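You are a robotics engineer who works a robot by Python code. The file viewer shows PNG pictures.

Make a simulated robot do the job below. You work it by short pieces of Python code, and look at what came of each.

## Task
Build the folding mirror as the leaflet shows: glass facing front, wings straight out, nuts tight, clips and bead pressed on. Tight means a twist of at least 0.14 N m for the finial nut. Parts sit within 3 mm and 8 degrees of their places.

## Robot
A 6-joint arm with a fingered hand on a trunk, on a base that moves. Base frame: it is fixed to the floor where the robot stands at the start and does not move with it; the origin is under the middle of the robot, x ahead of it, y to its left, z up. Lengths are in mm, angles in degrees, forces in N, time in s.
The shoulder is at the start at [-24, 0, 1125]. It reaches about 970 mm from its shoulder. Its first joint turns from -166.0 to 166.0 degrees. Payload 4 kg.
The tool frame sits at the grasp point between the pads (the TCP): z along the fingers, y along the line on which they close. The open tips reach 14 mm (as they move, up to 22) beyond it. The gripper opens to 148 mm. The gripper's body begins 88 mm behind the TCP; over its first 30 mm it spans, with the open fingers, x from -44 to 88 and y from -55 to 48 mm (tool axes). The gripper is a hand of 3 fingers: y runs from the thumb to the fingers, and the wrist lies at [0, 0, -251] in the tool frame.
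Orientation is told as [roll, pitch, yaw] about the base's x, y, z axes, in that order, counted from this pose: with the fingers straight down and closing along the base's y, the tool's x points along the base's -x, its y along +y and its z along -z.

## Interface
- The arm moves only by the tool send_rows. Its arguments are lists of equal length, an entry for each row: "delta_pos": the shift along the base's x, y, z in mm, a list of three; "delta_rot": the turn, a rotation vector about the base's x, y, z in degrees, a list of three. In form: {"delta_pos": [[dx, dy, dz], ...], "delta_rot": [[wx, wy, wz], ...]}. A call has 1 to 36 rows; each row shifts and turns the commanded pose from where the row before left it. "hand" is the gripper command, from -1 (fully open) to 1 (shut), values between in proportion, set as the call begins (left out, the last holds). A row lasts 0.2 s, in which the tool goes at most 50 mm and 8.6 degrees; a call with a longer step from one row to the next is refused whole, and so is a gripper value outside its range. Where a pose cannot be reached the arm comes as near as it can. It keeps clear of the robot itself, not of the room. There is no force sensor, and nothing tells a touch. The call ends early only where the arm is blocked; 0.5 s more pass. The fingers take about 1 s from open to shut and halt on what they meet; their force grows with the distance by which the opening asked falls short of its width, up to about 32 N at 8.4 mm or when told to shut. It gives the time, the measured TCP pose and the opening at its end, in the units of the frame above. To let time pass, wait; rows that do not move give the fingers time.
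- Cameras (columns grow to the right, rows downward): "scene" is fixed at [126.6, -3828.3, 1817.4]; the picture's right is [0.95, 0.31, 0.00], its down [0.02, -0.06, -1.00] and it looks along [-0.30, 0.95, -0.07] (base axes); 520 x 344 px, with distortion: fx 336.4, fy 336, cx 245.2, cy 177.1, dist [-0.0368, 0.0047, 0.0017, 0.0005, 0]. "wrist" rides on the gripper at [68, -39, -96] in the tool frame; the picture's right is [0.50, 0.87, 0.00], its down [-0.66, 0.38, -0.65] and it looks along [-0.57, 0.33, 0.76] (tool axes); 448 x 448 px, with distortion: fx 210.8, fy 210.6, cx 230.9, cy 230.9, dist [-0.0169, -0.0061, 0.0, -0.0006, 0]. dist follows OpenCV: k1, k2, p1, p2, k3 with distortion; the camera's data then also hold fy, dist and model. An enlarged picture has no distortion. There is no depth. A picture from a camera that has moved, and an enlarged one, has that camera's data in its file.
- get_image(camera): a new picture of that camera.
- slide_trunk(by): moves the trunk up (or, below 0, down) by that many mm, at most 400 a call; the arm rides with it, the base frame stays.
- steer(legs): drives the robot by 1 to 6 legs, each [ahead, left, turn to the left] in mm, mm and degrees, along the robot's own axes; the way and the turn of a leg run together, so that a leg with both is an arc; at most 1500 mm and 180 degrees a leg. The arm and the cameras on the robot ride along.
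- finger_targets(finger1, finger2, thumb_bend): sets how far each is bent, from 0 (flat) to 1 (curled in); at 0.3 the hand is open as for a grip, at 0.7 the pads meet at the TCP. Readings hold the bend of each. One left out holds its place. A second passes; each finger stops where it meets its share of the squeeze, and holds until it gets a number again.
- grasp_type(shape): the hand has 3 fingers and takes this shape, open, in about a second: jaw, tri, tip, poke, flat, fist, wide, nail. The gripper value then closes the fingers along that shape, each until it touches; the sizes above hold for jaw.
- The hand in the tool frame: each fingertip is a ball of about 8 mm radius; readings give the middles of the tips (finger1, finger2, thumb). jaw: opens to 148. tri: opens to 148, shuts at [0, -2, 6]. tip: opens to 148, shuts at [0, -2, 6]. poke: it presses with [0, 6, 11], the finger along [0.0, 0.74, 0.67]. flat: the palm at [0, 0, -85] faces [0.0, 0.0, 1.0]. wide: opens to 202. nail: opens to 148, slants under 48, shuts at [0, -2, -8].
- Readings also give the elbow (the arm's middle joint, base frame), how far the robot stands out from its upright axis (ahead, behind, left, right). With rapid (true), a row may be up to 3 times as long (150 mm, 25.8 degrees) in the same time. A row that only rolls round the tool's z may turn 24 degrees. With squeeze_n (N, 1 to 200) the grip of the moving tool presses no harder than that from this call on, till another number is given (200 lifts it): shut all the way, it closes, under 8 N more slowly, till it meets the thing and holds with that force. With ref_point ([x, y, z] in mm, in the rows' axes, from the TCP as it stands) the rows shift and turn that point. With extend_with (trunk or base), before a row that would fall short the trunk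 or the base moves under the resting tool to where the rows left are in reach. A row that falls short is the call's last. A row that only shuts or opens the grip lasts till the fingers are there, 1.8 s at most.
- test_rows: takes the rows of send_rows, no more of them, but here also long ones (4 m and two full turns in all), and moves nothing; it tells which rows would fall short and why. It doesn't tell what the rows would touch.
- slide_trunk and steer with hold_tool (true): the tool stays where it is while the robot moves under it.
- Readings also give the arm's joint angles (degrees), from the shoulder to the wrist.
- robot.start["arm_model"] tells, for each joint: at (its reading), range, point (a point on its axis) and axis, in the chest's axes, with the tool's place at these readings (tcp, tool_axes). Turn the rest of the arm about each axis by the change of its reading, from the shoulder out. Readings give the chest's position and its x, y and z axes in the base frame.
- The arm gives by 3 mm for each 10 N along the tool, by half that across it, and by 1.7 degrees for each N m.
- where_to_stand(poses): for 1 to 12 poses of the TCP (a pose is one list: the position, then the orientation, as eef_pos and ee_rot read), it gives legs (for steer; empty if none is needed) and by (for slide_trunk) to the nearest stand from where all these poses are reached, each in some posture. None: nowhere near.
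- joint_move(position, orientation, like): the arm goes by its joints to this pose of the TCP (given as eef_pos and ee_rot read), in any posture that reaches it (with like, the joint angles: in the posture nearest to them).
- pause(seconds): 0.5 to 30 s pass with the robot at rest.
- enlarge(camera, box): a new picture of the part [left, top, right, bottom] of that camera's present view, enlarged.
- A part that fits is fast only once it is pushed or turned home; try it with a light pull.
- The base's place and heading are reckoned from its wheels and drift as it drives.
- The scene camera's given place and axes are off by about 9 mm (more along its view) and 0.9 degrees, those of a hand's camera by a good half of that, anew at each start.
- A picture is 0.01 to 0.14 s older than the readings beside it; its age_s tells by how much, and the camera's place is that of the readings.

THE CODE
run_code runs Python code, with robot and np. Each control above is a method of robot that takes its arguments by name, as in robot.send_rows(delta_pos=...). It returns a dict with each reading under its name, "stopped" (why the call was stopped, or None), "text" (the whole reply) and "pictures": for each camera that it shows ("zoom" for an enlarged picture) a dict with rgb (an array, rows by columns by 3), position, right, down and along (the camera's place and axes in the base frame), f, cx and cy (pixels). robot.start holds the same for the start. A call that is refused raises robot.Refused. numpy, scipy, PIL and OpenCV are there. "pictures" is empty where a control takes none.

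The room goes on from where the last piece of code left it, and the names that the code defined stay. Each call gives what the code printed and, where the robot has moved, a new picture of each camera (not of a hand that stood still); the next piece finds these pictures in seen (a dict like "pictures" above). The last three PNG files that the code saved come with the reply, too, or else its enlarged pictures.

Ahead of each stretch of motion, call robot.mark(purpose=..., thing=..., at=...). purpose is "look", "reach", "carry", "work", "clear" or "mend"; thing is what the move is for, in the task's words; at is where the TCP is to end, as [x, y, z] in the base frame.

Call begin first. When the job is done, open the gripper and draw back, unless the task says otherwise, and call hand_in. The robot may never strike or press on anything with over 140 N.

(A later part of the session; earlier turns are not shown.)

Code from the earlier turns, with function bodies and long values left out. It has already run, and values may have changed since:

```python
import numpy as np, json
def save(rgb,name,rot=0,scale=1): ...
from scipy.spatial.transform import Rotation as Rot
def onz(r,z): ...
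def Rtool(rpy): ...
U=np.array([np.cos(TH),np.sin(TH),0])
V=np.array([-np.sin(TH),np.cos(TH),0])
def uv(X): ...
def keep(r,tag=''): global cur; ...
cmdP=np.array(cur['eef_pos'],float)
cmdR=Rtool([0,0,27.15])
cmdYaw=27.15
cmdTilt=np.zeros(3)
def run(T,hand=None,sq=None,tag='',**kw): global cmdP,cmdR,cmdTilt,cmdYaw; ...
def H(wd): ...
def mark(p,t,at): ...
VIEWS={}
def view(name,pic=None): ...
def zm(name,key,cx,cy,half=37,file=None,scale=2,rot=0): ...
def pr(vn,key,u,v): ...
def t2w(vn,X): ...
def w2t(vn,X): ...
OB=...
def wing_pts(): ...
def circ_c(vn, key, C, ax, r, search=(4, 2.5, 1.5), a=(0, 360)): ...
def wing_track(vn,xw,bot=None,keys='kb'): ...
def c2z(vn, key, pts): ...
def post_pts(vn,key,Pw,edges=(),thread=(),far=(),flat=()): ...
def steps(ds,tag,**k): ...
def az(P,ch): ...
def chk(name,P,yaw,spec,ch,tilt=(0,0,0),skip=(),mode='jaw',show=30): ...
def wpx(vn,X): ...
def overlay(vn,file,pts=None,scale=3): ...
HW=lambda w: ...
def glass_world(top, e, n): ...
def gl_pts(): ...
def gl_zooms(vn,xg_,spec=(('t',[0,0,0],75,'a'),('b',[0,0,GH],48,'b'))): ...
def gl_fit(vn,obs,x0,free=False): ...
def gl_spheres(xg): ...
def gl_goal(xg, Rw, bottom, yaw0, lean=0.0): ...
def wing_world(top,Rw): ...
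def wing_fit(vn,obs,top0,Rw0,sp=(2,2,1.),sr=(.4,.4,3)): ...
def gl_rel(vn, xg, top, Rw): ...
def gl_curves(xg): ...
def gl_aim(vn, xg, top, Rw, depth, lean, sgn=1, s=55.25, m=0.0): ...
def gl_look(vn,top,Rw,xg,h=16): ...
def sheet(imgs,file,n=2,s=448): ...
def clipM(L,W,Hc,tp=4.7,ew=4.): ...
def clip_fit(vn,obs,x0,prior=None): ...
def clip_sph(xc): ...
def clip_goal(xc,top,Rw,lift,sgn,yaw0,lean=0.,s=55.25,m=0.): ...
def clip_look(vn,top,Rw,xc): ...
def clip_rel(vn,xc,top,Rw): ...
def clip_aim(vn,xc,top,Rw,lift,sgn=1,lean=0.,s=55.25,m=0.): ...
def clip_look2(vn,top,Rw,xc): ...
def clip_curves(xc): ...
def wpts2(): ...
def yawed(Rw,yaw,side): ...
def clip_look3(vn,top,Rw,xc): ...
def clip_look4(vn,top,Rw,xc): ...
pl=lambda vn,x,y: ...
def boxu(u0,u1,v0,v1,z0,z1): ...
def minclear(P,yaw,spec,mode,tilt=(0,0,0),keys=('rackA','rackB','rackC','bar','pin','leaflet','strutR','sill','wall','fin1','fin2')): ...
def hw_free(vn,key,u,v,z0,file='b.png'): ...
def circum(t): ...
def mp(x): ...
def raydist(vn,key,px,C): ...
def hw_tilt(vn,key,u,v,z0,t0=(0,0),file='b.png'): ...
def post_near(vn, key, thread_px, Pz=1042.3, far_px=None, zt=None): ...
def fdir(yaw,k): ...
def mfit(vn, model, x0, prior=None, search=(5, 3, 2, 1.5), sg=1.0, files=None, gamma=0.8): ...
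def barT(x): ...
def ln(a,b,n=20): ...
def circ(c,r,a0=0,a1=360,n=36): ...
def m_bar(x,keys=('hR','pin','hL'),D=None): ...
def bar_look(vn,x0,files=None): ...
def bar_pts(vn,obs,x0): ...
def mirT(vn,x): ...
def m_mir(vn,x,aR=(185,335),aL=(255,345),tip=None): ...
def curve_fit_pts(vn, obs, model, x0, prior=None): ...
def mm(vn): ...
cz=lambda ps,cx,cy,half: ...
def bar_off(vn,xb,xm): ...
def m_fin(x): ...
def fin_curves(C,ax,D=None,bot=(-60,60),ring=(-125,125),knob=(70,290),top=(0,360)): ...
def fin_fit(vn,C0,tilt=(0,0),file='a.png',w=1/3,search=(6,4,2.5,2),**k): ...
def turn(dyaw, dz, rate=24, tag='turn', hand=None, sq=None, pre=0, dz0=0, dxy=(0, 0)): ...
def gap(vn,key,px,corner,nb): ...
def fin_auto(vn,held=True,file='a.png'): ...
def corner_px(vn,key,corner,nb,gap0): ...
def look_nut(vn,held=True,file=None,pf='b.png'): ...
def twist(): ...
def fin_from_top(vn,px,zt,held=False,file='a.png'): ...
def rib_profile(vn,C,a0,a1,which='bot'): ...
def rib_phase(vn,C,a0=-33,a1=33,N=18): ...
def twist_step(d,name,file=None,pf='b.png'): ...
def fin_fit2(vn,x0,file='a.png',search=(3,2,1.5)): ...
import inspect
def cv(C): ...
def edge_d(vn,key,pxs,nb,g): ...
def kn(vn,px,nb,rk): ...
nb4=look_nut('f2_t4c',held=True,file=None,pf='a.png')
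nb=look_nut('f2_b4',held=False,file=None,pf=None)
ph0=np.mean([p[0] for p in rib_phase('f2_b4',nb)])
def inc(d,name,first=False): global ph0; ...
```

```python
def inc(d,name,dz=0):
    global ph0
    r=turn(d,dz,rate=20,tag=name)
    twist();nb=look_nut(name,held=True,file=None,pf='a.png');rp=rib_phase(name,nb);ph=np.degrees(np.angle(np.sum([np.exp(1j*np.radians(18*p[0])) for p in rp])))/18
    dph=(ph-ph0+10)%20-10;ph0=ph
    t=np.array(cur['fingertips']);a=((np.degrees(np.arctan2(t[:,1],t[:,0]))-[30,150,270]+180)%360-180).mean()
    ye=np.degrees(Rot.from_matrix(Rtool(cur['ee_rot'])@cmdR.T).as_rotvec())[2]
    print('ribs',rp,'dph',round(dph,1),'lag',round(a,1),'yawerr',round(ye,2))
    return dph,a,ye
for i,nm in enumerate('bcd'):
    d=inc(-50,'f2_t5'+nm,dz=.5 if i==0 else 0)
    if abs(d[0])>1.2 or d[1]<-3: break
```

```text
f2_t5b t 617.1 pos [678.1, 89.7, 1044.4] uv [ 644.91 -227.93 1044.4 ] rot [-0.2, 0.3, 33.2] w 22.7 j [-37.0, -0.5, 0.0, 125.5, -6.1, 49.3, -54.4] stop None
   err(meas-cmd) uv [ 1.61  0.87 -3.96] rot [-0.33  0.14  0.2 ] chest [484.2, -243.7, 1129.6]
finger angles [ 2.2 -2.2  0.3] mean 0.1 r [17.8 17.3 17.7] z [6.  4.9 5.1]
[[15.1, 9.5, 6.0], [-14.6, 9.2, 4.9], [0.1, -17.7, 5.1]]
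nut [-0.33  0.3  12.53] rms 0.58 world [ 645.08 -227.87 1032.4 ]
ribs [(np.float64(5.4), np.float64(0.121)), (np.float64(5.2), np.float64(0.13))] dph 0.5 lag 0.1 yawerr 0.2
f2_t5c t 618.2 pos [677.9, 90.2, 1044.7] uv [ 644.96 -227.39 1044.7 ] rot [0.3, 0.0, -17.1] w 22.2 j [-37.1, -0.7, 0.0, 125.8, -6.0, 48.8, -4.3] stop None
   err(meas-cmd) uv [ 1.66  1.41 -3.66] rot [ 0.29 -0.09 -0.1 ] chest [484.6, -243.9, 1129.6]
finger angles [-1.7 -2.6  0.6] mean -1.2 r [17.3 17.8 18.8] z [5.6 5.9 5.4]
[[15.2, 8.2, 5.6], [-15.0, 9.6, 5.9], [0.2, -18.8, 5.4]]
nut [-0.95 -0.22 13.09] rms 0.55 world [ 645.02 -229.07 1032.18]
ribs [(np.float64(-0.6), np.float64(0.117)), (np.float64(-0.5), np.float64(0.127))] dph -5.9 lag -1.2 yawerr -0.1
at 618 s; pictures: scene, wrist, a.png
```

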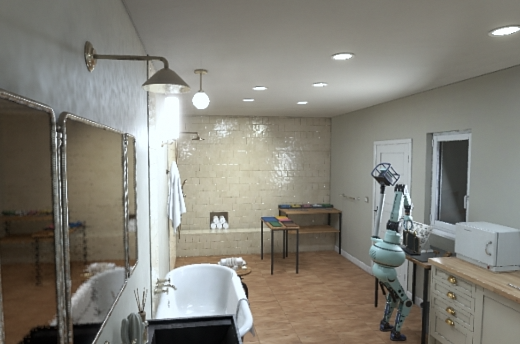

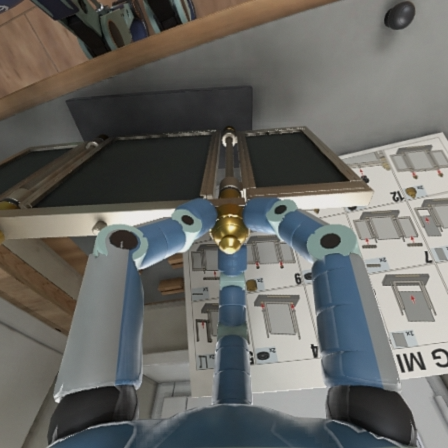

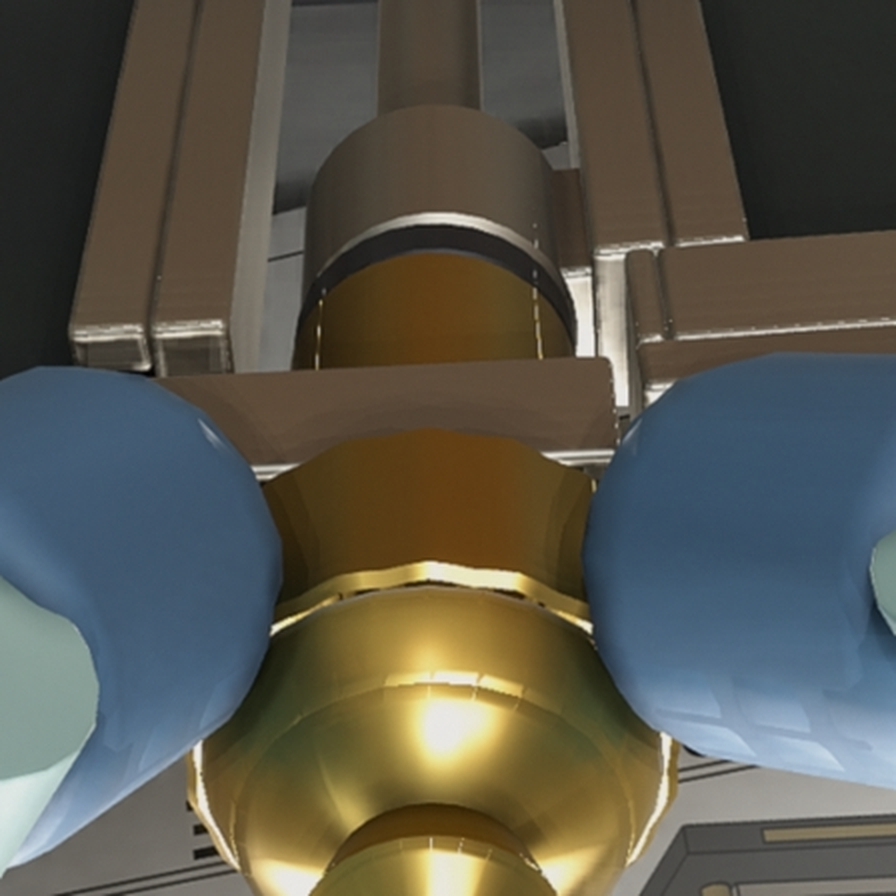

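```python
mark('work','left finial nut',cmdP-1.0*U)
S0=np.r_[cmdP,cmdYaw,cmdTilt];dd=np.r_[-1.0*U-.2*V,0,0,0,0]
run(np.array([S0,S0+dd/2,S0+dd,S0+dd]),hand=H(8),sq=28,tag='f2_g');twist()
nb=look_nut('f2_g',file=None,pf=None);print(rib_phase('f2_g',nb))
nb=twist_step(-8,'f2_s1',pf='a.png')
```

```text
f2_g t 618.9 pos [677.3, 89.9, 1044.3] uv [ 644.29 -227.39 1044.3 ] rot [0.2, 0.0, -16.9] w 21.6 j [-37.1, -0.8, 0.0, 126.0, -6.0, 48.7, -4.5] stop None
   err(meas-cmd) uv [ 1.99  1.61 -4.06] rot [ 0.19 -0.06  0.1 ] chest [484.4, -243.5, 1129.6]
finger angles [ 1.  -2.7  2.7] mean 0.3 r [16.1 18.3 17. ] z [4.9 5.  4.7]
[[13.8, 8.3, 4.9], [-15.4, 9.9, 5.0], [0.8, -17.0, 4.7]]
nut [-1.37  0.23 12.69] rms 0.57 world [ 645.3  -229.16 1031.83]
[(np.float64(0.1), np.float64(0.128)), (np.float64(0.2), np.float64(0.125))]
f2_s1 t 619.7 pos [677.4, 89.8, 1044.5] uv [ 644.34 -227.52 1044.5 ] rot [0.3, -0.1, -24.8] w 21.6 j [-37.1, -0.9, 0.0, 126.1, -6.1, 48.6, 3.5] stop None
   err(meas-cmd) uv [ 2.04  1.48 -3.86] rot [ 0.23 -0.22  0.2 ] chest [485.4, -243.0, 1129.4]
finger angles [ 1.  -5.7  2.7] mean -0.7 r [16.1 17.5 17. ] z [4.9 5.5 4.7]
[[13.8, 8.3, 4.9], [-14.2, 10.2, 5.5], [0.8, -17.0, 4.7]]
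nut [-1.23  0.26 12.78] rms 0.52 world [ 644.43 -229.1  1031.83]
ribs [(np.float64(-1.0), np.float64(0.118)), (np.float64(-1.1), np.float64(0.12))]
at 620 s; pictures: scene, wrist, a.png
```

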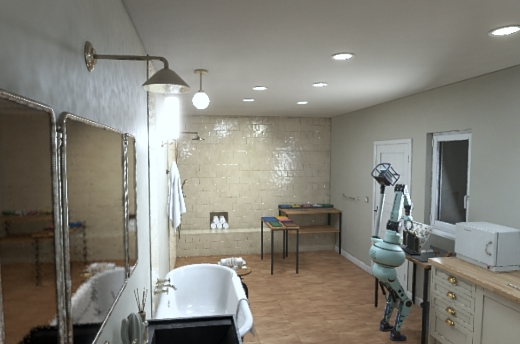

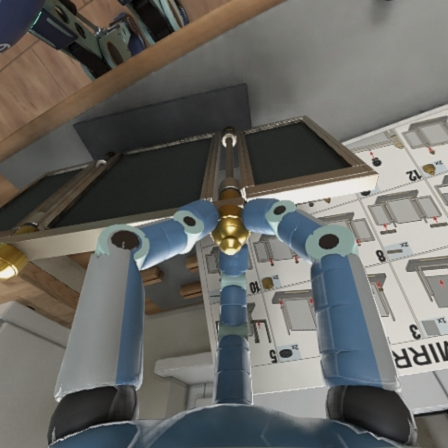

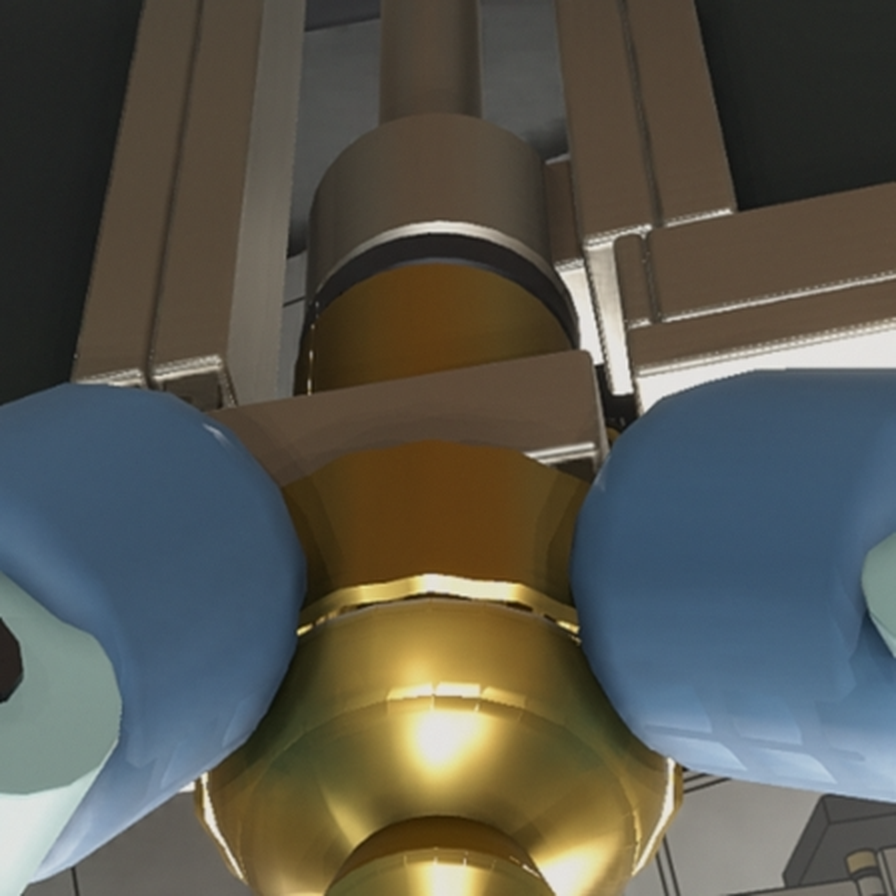

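```python
print(edge_d('f2_s1','p',[(220,408),(583,350)],nb,12.3))
nb=twist_step(-8,'f2_s2',pf='a.png')
```

```text
(np.float64(9.14219754878552), np.float64(105.22045915924271))
f2_s2 t 620.5 pos [677.2, 89.8, 1044.3] uv [ 644.16 -227.43 1044.3 ] rot [-0.3, 0.0, -32.5] w 21.6 j [-37.2, -0.6, 0.0, 125.7, -6.1, 49.2, 11.4] stop None
   err(meas-cmd) uv [ 1.86  1.57 -4.06] rot [-0.25  0.16  0.5 ] chest [485.8, -243.0, 1129.5]
finger angles [ 1.  -9.   2.7] mean -1.8 r [16.1 17.6 17. ] z [4.9 4.9 4.7]
[[13.8, 8.3, 4.9], [-13.7, 11.1, 4.9], [0.8, -17.0, 4.7]]
nut [-1.32  0.69 12.59] rms 0.56 world [ 644.28 -229.53 1031.57]
ribs [(np.float64(-3.6), np.float64(0.12)), (np.float64(-3.8), np.float64(0.122))]
at 620 s; pictures: scene, wrist, a.png
```

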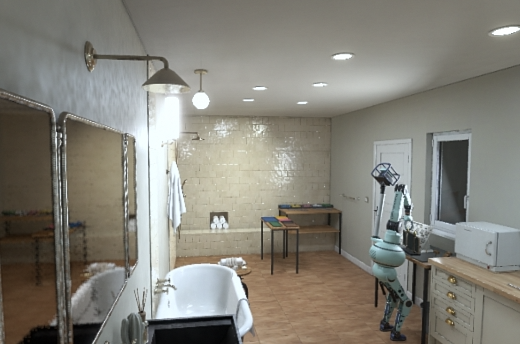

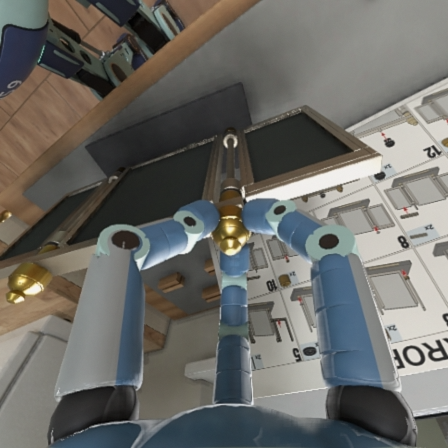

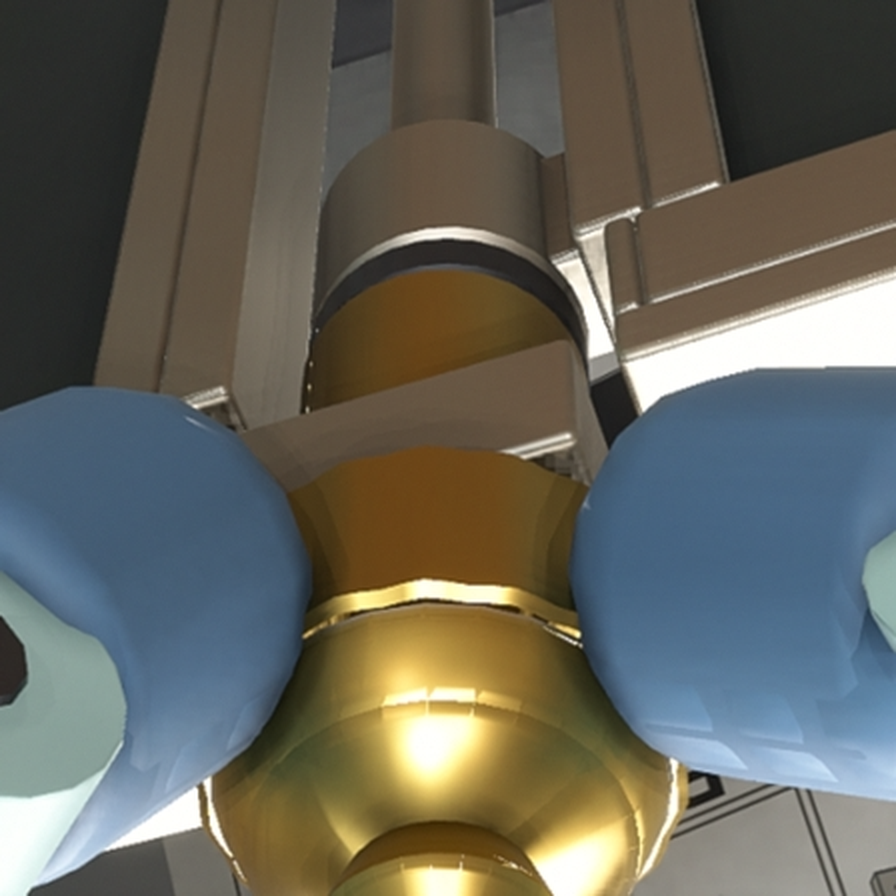

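```python
print(edge_d('f2_s2','p',[(243,432),(566,340)],nb,12.3))
nb=twist_step(-8,'f2_s3',pf='a.png')
```

```text
(np.float64(9.137574674070178), np.float64(105.50656398345758))
f2_s3 t 621.4 pos [677.3, 89.9, 1044.3] uv [ 644.29 -227.39 1044.3 ] rot [-0.3, -0.1, -40.6] w 21.6 j [-37.1, -0.6, 0.0, 125.7, -6.1, 49.1, 19.4] stop None
   err(meas-cmd) uv [ 1.99  1.61 -4.06] rot [-0.29  0.12  0.4 ] chest [485.4, -243.1, 1129.4]
finger angles [ 1.  -9.   2.7] mean -1.8 r [16.1 17.6 17. ] z [4.9 4.9 4.7]
[[13.8, 8.3, 4.9], [-13.7, 11.1, 4.9], [0.8, -17.0, 4.7]]
nut [-1.23  0.57 12.53] rms 0.6 world [ 645.09 -228.81 1032.13]
ribs [(np.float64(-4.0), np.float64(0.128)), (np.float64(-3.9), np.float64(0.118))]
at 621 s; pictures: scene, wrist, a.png
```

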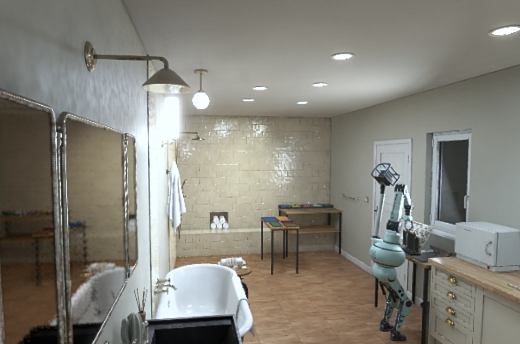

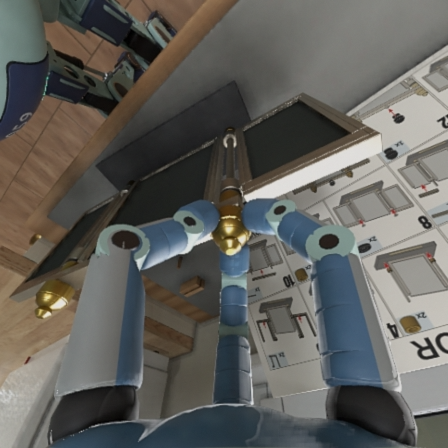

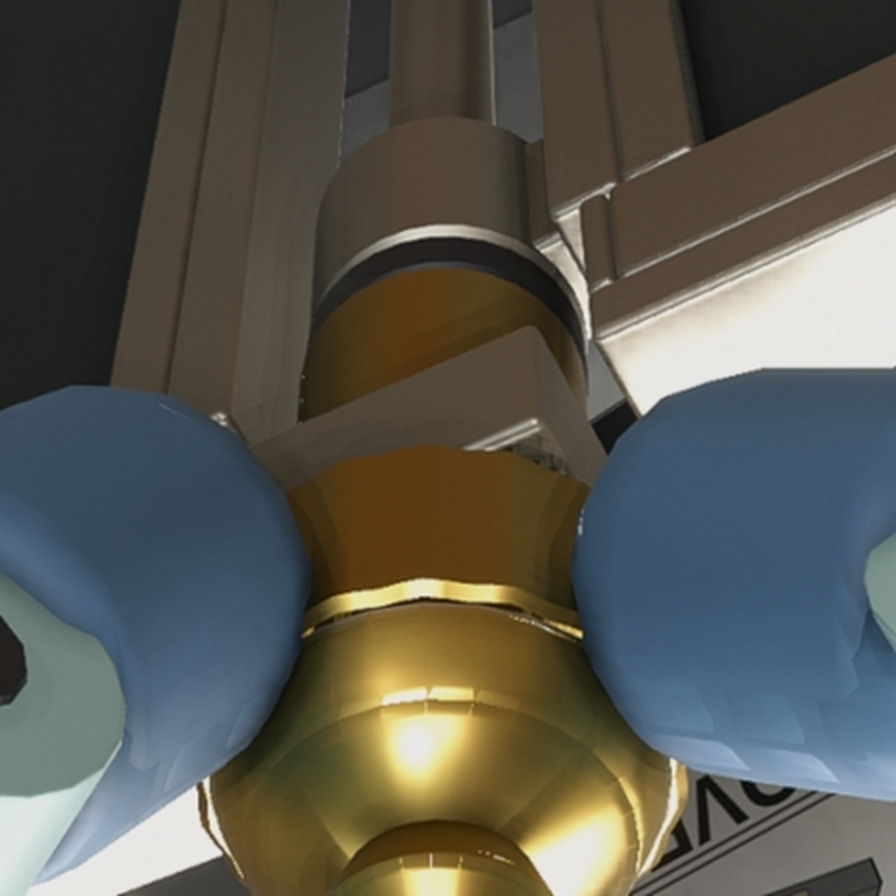

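```python
a=edge_d('f2_s3','p',[(255,445),(530,326)],nb,12.3);print(a)
if abs(a[1]-105.4)<1.5:
    nb=twist_step(-10,'f2_s4',pf='a.png')
```

```text
(np.float64(9.136098207947), np.float64(105.81369480507158))
f2_s4 t 622.3 pos [673.7, 92.4, 1047.9] uv [ 642.22 -223.52 1047.9 ] rot [0.1, 0.1, -50.7] w 17.6 j [-37.6, -0.7, 0.0, 125.3, -6.0, 49.4, 29.8] stop None
   err(meas-cmd) uv [-0.08  5.48 -0.46] rot [ 0.14 -0.01  0.3 ] chest [484.0, -242.7, 1129.5]
finger angles [41.6 78.   7.8] mean 42.5 r [ 9.8 12.   5.1] z [ 2.  -2.9  0. ]
[[3.1, 9.3, 2.0], [-8.0, -8.9, -2.9], [0.7, -5.1, 0.0]]
nut [-0.56  2.17 10.55] rms 0.37 world [ 644.91 -223.34 1037.16]
ribs [(np.float64(9.9), np.float64(0.185)), (np.float64(-8.4), np.float64(0.433))]
at 622 s; pictures: scene, wrist, a.png
```

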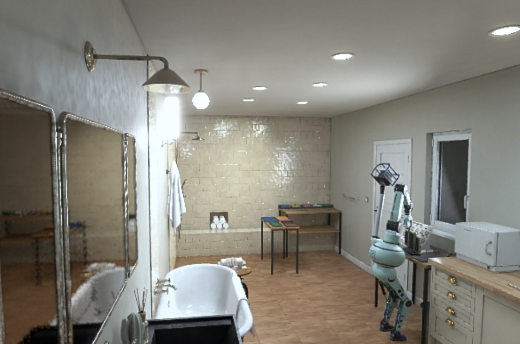

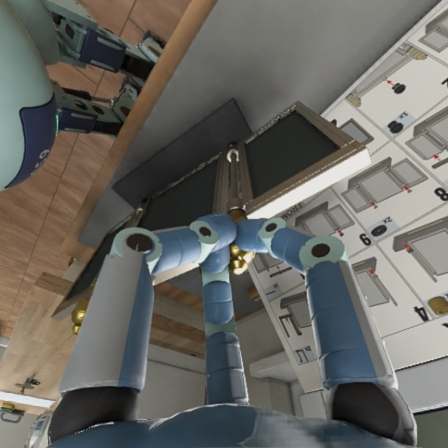

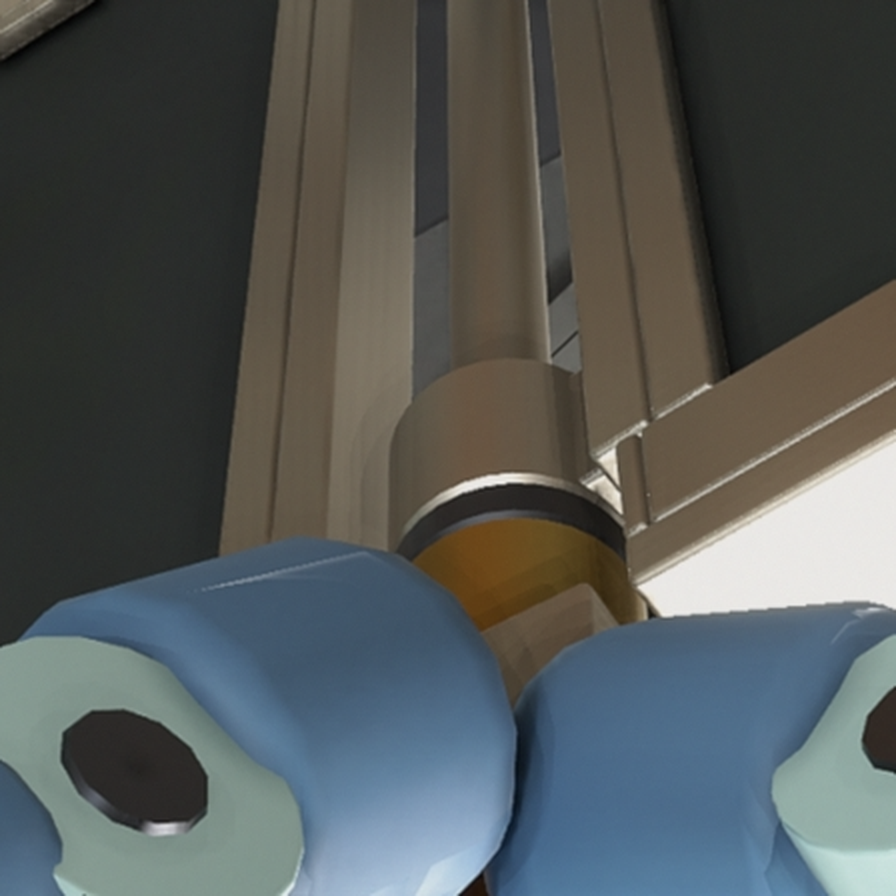

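```python
vn='f2_s4'
save(VIEWS[vn]['pic']['rgb'],'c.png',scale=2)
zm(vn,'n',235,240,50,'a.png');zm(vn,'w',200,170,110,'b.png')
```

```text
at 623 s; pictures: c.png, a.png, b.png
```

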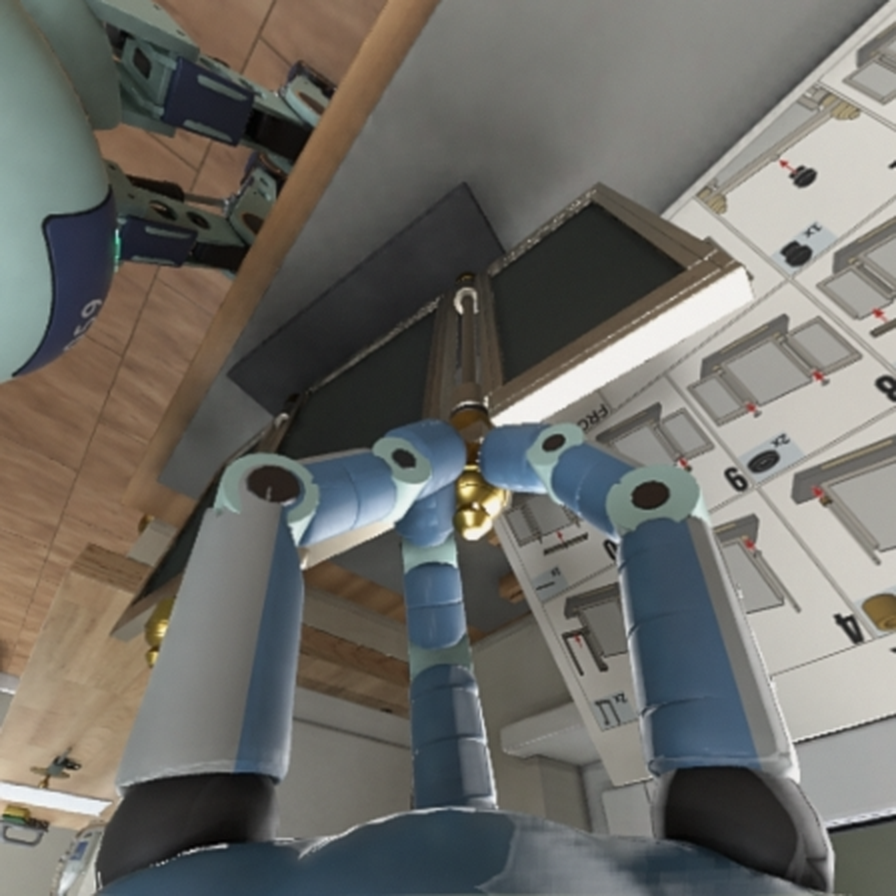

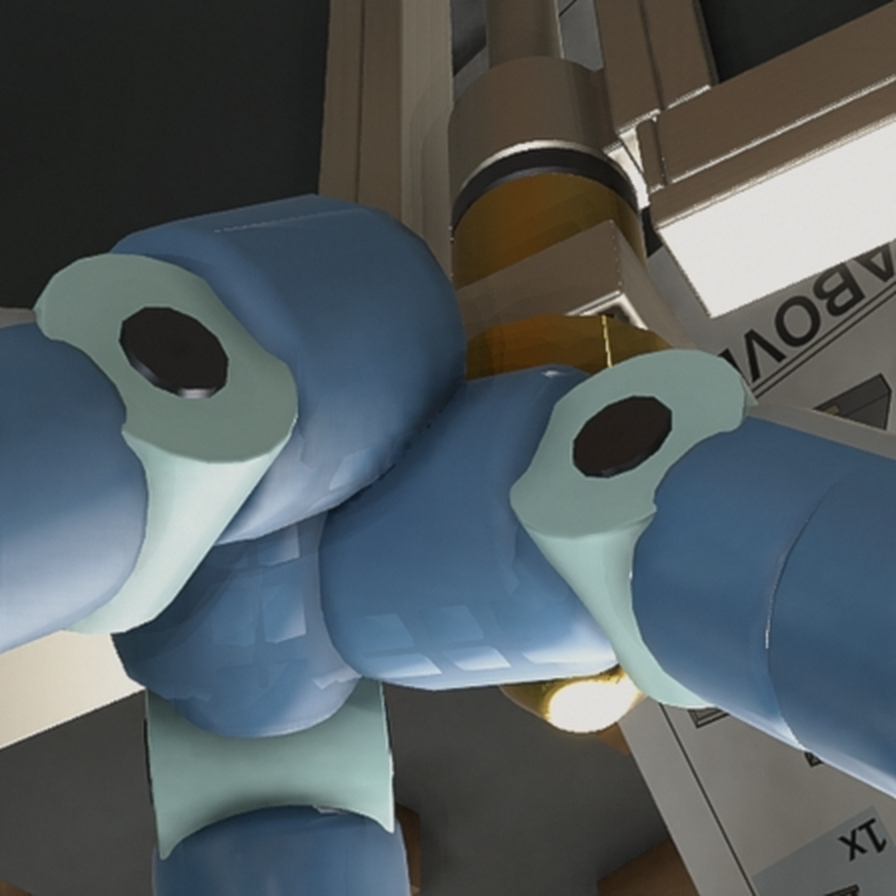

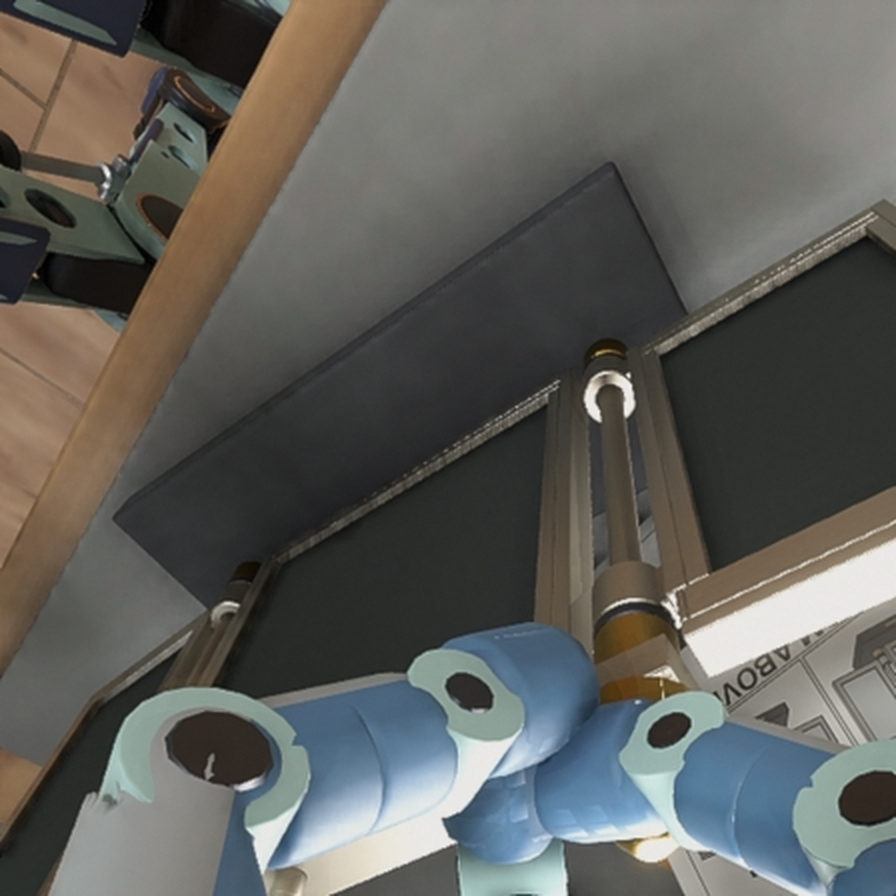

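```python
r=robot.get_image(camera='wrist');print(r['text'][:900])
if 'eef_pos' in r: keep(r,'now')
v=view('f2_s4b',r['pictures']['wrist']);v['sp']=(1.5,.2)
zm('f2_s4b','n',235,240,50,'a.png');zm('f2_s4b','w',200,170,110,'b.png');save(v['pic']['rgb'],'c.png',scale=2)
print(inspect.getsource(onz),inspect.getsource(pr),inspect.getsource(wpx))
```

```text
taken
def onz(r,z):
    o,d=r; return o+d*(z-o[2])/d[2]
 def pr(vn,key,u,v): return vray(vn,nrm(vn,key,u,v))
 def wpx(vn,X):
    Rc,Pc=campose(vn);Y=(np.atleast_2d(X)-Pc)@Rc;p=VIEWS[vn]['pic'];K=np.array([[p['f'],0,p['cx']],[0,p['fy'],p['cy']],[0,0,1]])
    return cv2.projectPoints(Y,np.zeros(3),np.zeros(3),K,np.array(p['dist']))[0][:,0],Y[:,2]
at 623 s; pictures: a.png, b.png, c.png
```

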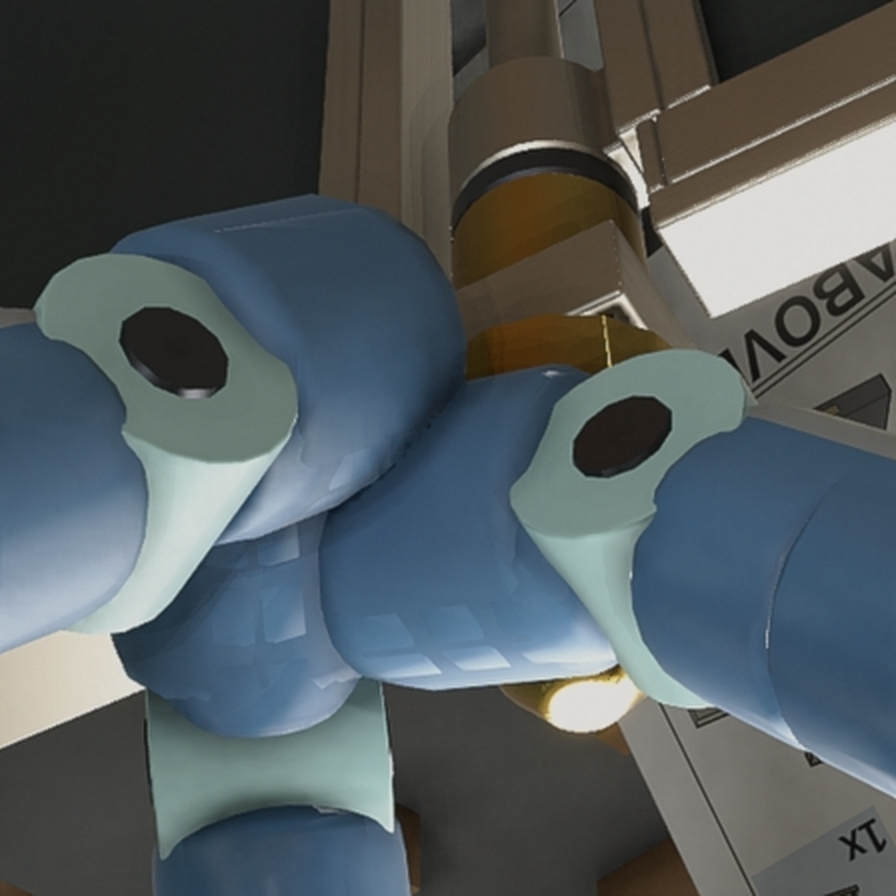

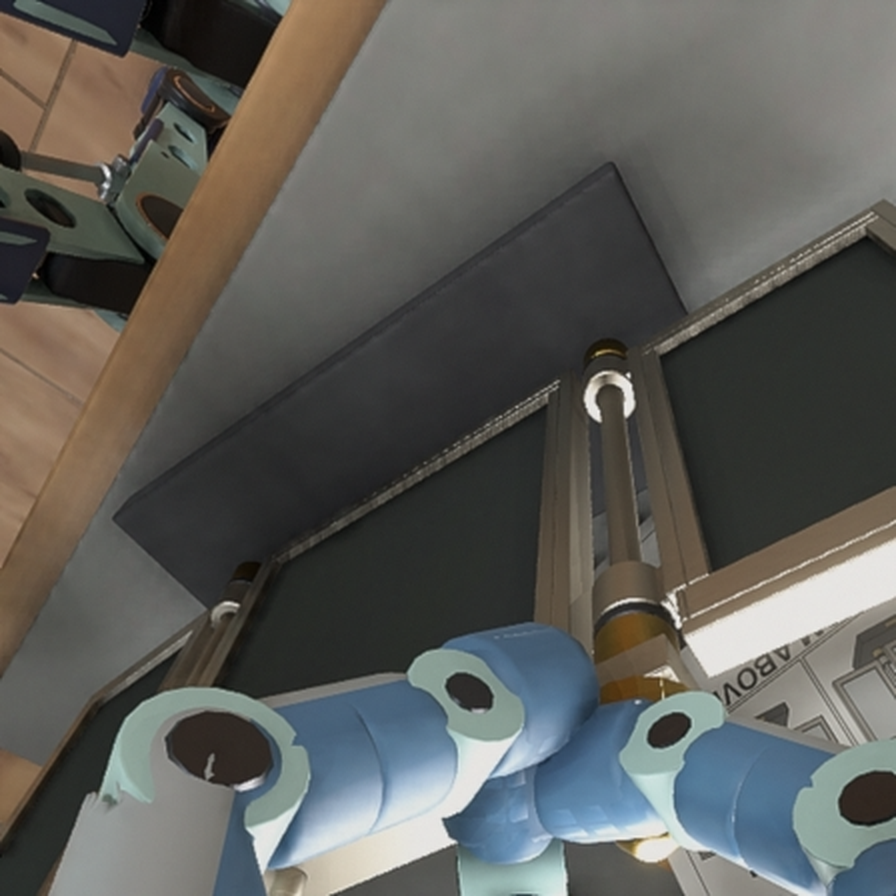

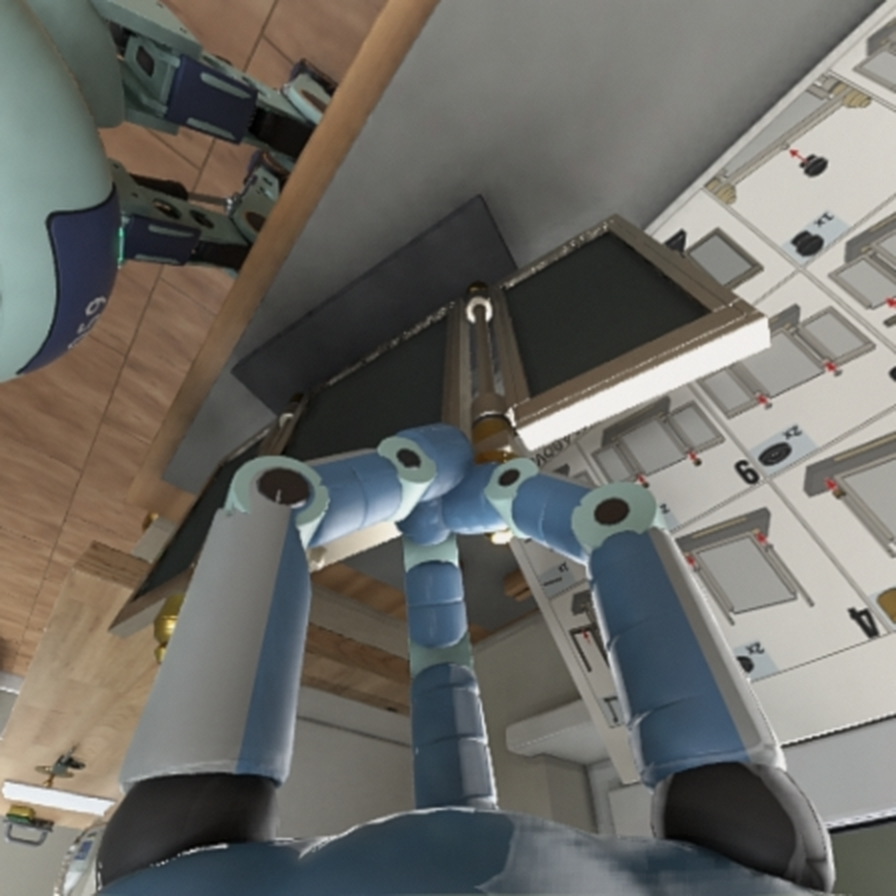

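```python
r=robot.pause(seconds=0.5);keep(r,'now');print(cur['fingertips'],uv(np.array(cur['eef_pos'])-cmdP))
v=view('f2_s4b');v['sp']=(1.5,.2)
zm('f2_s4b','n',235,240,50,None);zm('f2_s4b','w',200,170,110,None);zm('f2_s4b','b',240,160,37,'a.png')
print({k:v for k,v in OB.items() if 'base' in k or 'post' in k or 'wing' in k.lower() or 'bar' in k})
print([k for k in OB])
save(VIEWS['f2_s3']['pic']['rgb'],'b.png',scale=2)
```

```text
now t 623.1 pos [675.7, 86.0, 1046.8] uv [ 641.1  -230.13 1046.8 ] rot [-0.3, -0.2, -50.9] w 4.1 j [-37.3, -0.9, 0.0, 125.6, -6.1, 49.8, 29.9] stop None
[[7.4, 7.0, 6.0], [-12.2, -0.3, 5.3], [0.5, -10.7, 4.9]] [-1.2  -1.13 -1.56]
{'postR': (array([724.6 , -83.14, 939.5 ]), array([  4. ,   4. , 104.5]), array([[ 0.96, -0.27,  0.  ],
       [ 0.27,  0.96,  0.  ],
       [ 0.  ,  0.  ,  1.  ]])), 'postL': (array([677.6 ,  86.46, 939.5 ]), array([  4. ,   4. , 104.5]), array([[ 0.96, -0.27,  0.  ],
       [ 0.27,  0.96,  0.  ],
       [ 0.  ,  0.  ,  1.  ]])), 'base': (array([701.1 ,   1.66, 824.75]), array([ 51.  , 120.  ,  10.75]), array([[ 0.96, -0.27,  0.  ],
       [ 0.27,  0.96,  0.  ],
       [ 0.  ,  0.  ,  1.  ]])), 'bar': (array([ 701.95,    1.9 , 1025.1 ]), array([10. , 98.5,  5.3]), array([[ 0.96, -0.27,  0.  ],
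       [ 0.27,  0.96,  0.  ],
       [ 0.  ,  0.  ,  1.  ]]))}
['sill', 'wall', 'leaflet', 'strutR', 'strutL', 'counter', 'appl', 'rackA', 'rackB', 'rackC', 'frame', 'glass', 'postR', 'postL', 'base', 'dowel1', 'dowel2', 'bar', 'fin1', 'fin2', 'foot', 'bead', 'pin', 'wR', 'wL']
at 623 s; pictures: scene, wrist, a.png, b.png
```

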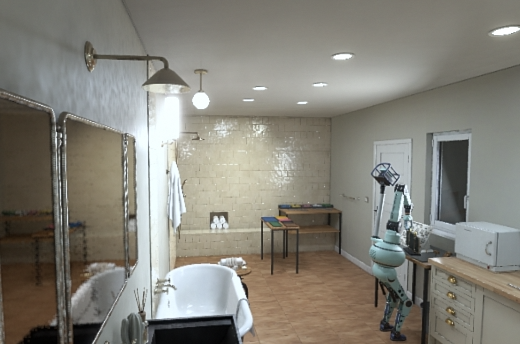

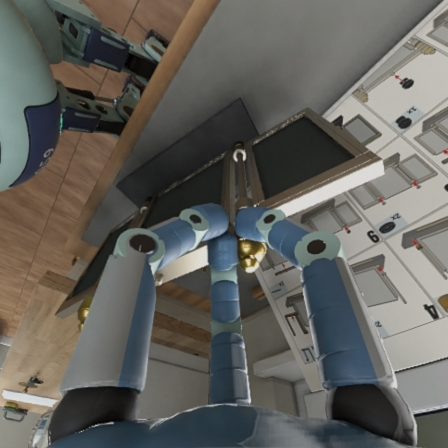

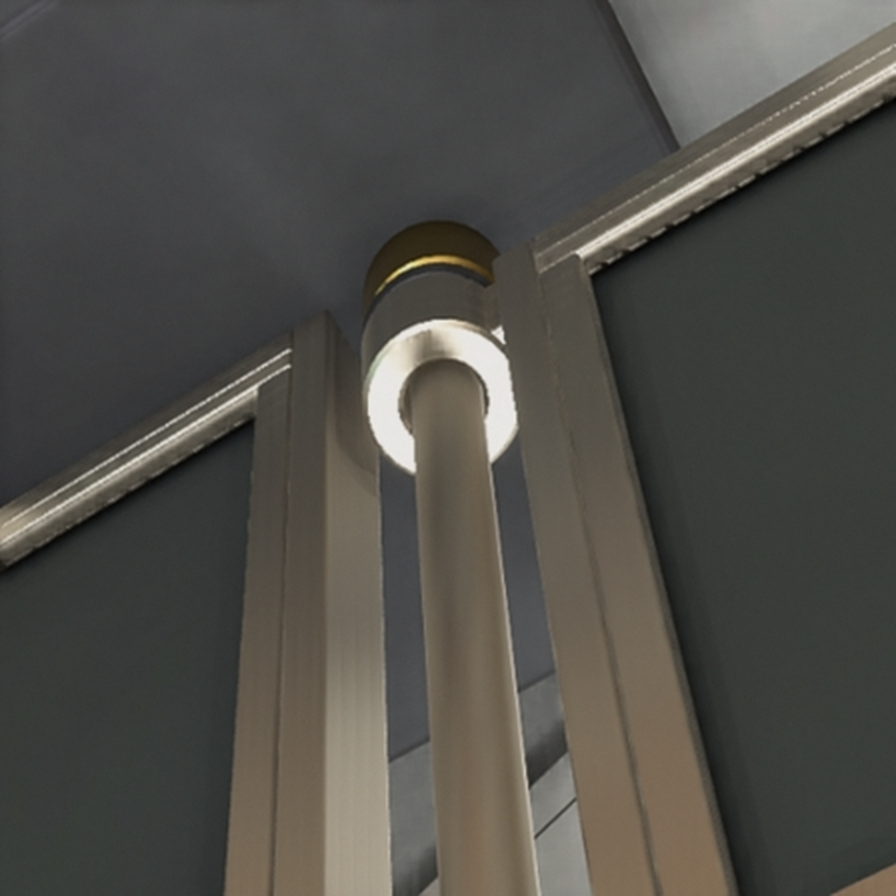

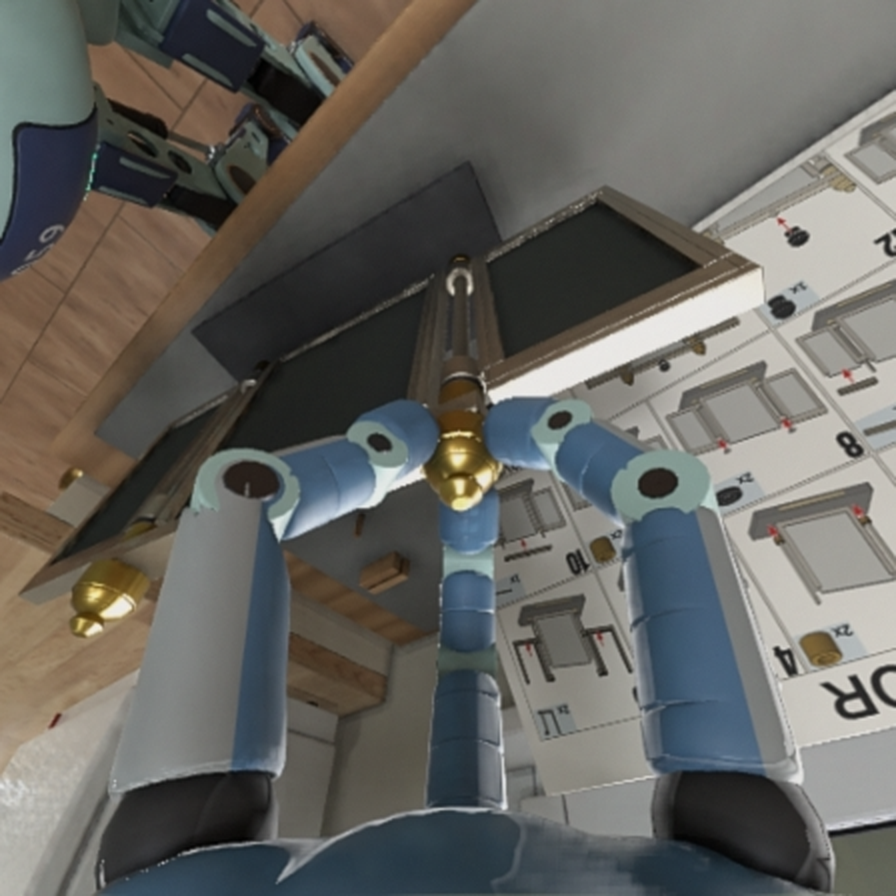

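```python
v=view('f2_s4c');v['sp']=(1.5,.2)
zm('f2_s4c','n',245,230,50,'a.png');zm('f2_s4c','w',200,170,110,'b.png');zm('f2_s4c','b',240,160,37,'c.png')
print(np.abs(v['pic']['rgb'].astype(float)-VIEWS['f2_s4b']['pic']['rgb']).mean())
```

```text
11.264083758503402
at 623 s; pictures: a.png, b.png, c.png
```

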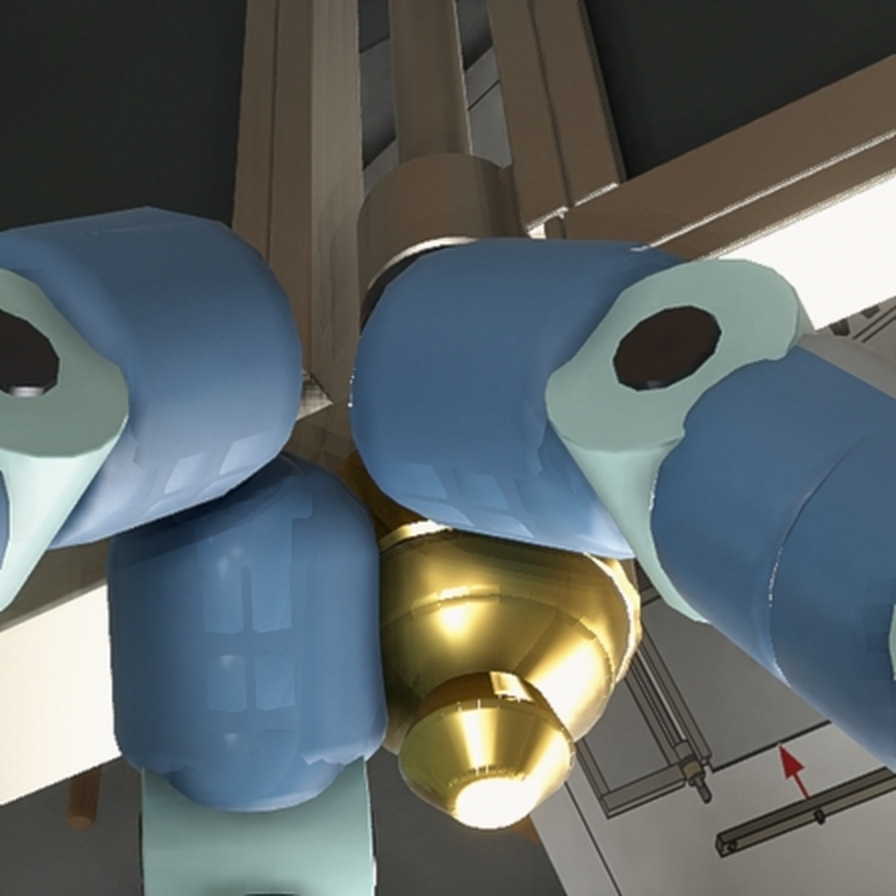

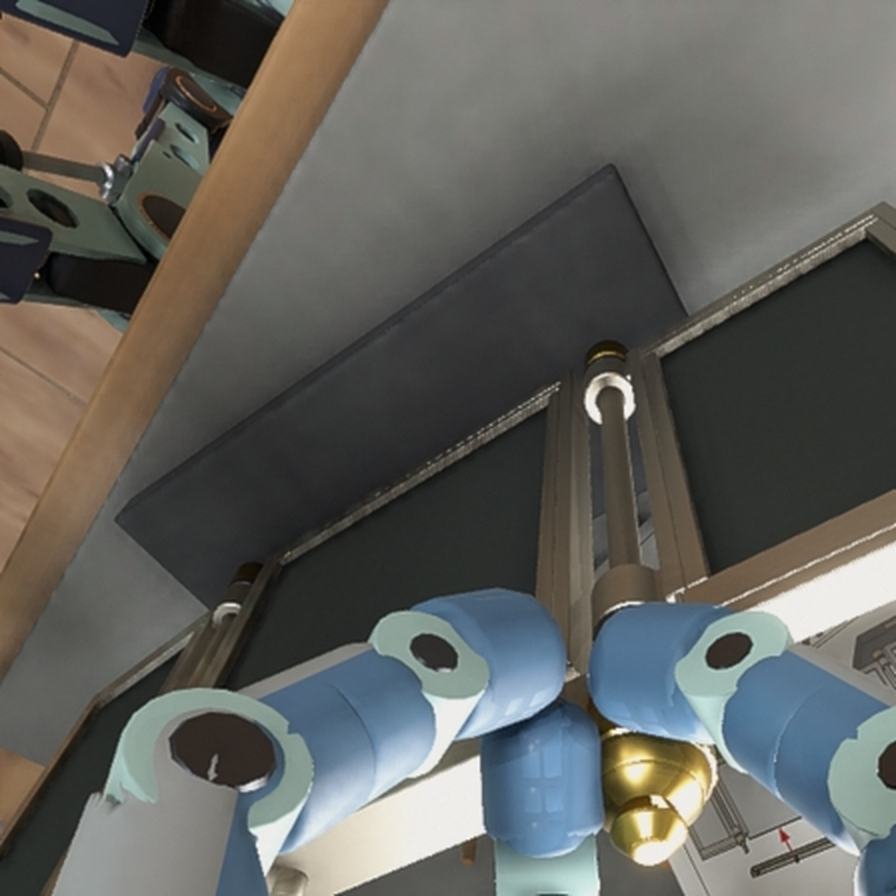

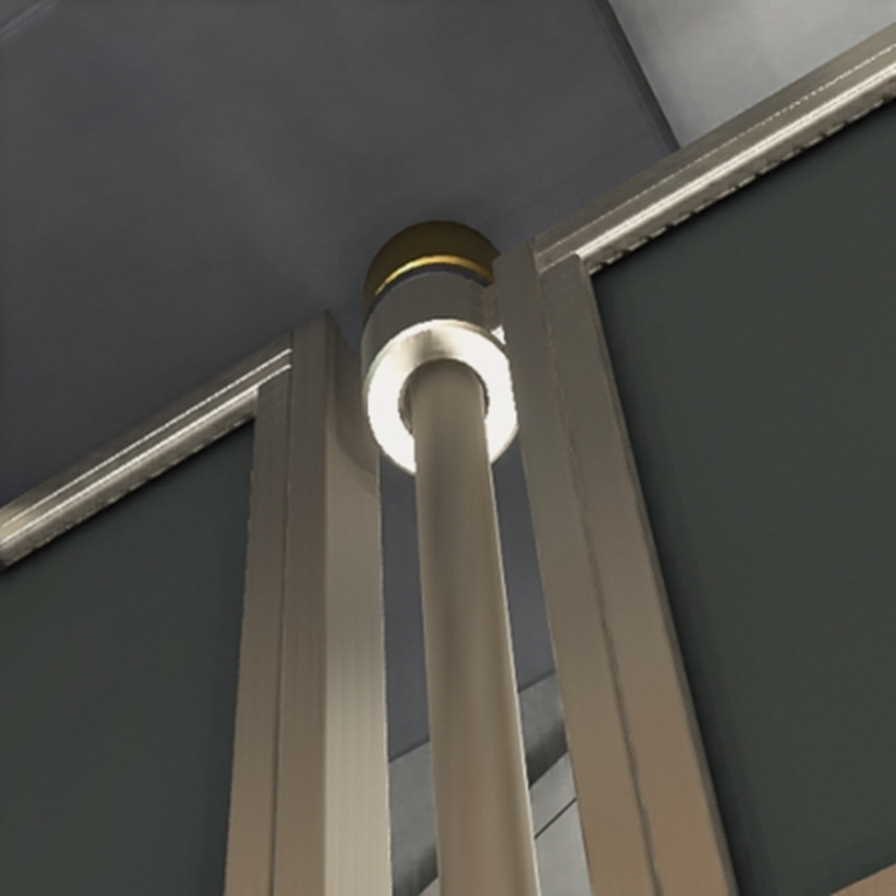

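```python
vn='f2_s4c'
for nm,a,b in (('rear-left',onz(pr(vn,'w',612,164),835.5),onz(pr('f2_s3',None,234.3,80.6),835.5)),('rear-right',onz(pr(vn,'w',116,520),835.5),onz(pr('f2_s3',None,96,165.5),835.5))):
    print(nm,uv(a),'before',uv(b),'d',uv(a-b))
a=onz(pr(vn,'b',443,398),861);b=onz(pr('f2_s3',None,229.7,140),861);print('low knuckle',uv(a),uv(b),uv(a-b))
a=onz(pr(vn,'n',496,802),1060.7);print('nut top',uv(a),'tool',w2t(vn,a))
print('before',uv(t2w('f2_s3',np.array([-1.23,.57,12.53]))))
```

```text
rear-left [ 622.21 -191.33  835.5 ] before [ 599.56 -187.54  835.5 ] d [22.65 -3.79  0.  ]
rear-right [ 555.75 -418.55  835.5 ] before [ 554.26 -418.87  835.5 ] d [1.49 0.32 0.  ]
low knuckle [ 665.84 -239.55  861.  ] [ 644.7  -229.79  861.  ] [21.14 -9.76  0.  ]
nut top [ 664.19 -237.2  1060.7 ] tool [-11.46  20.92 -13.45]
before [ 645.09 -228.8  1032.13]
at 623 s; pictures: none, as the robot has not moved
```

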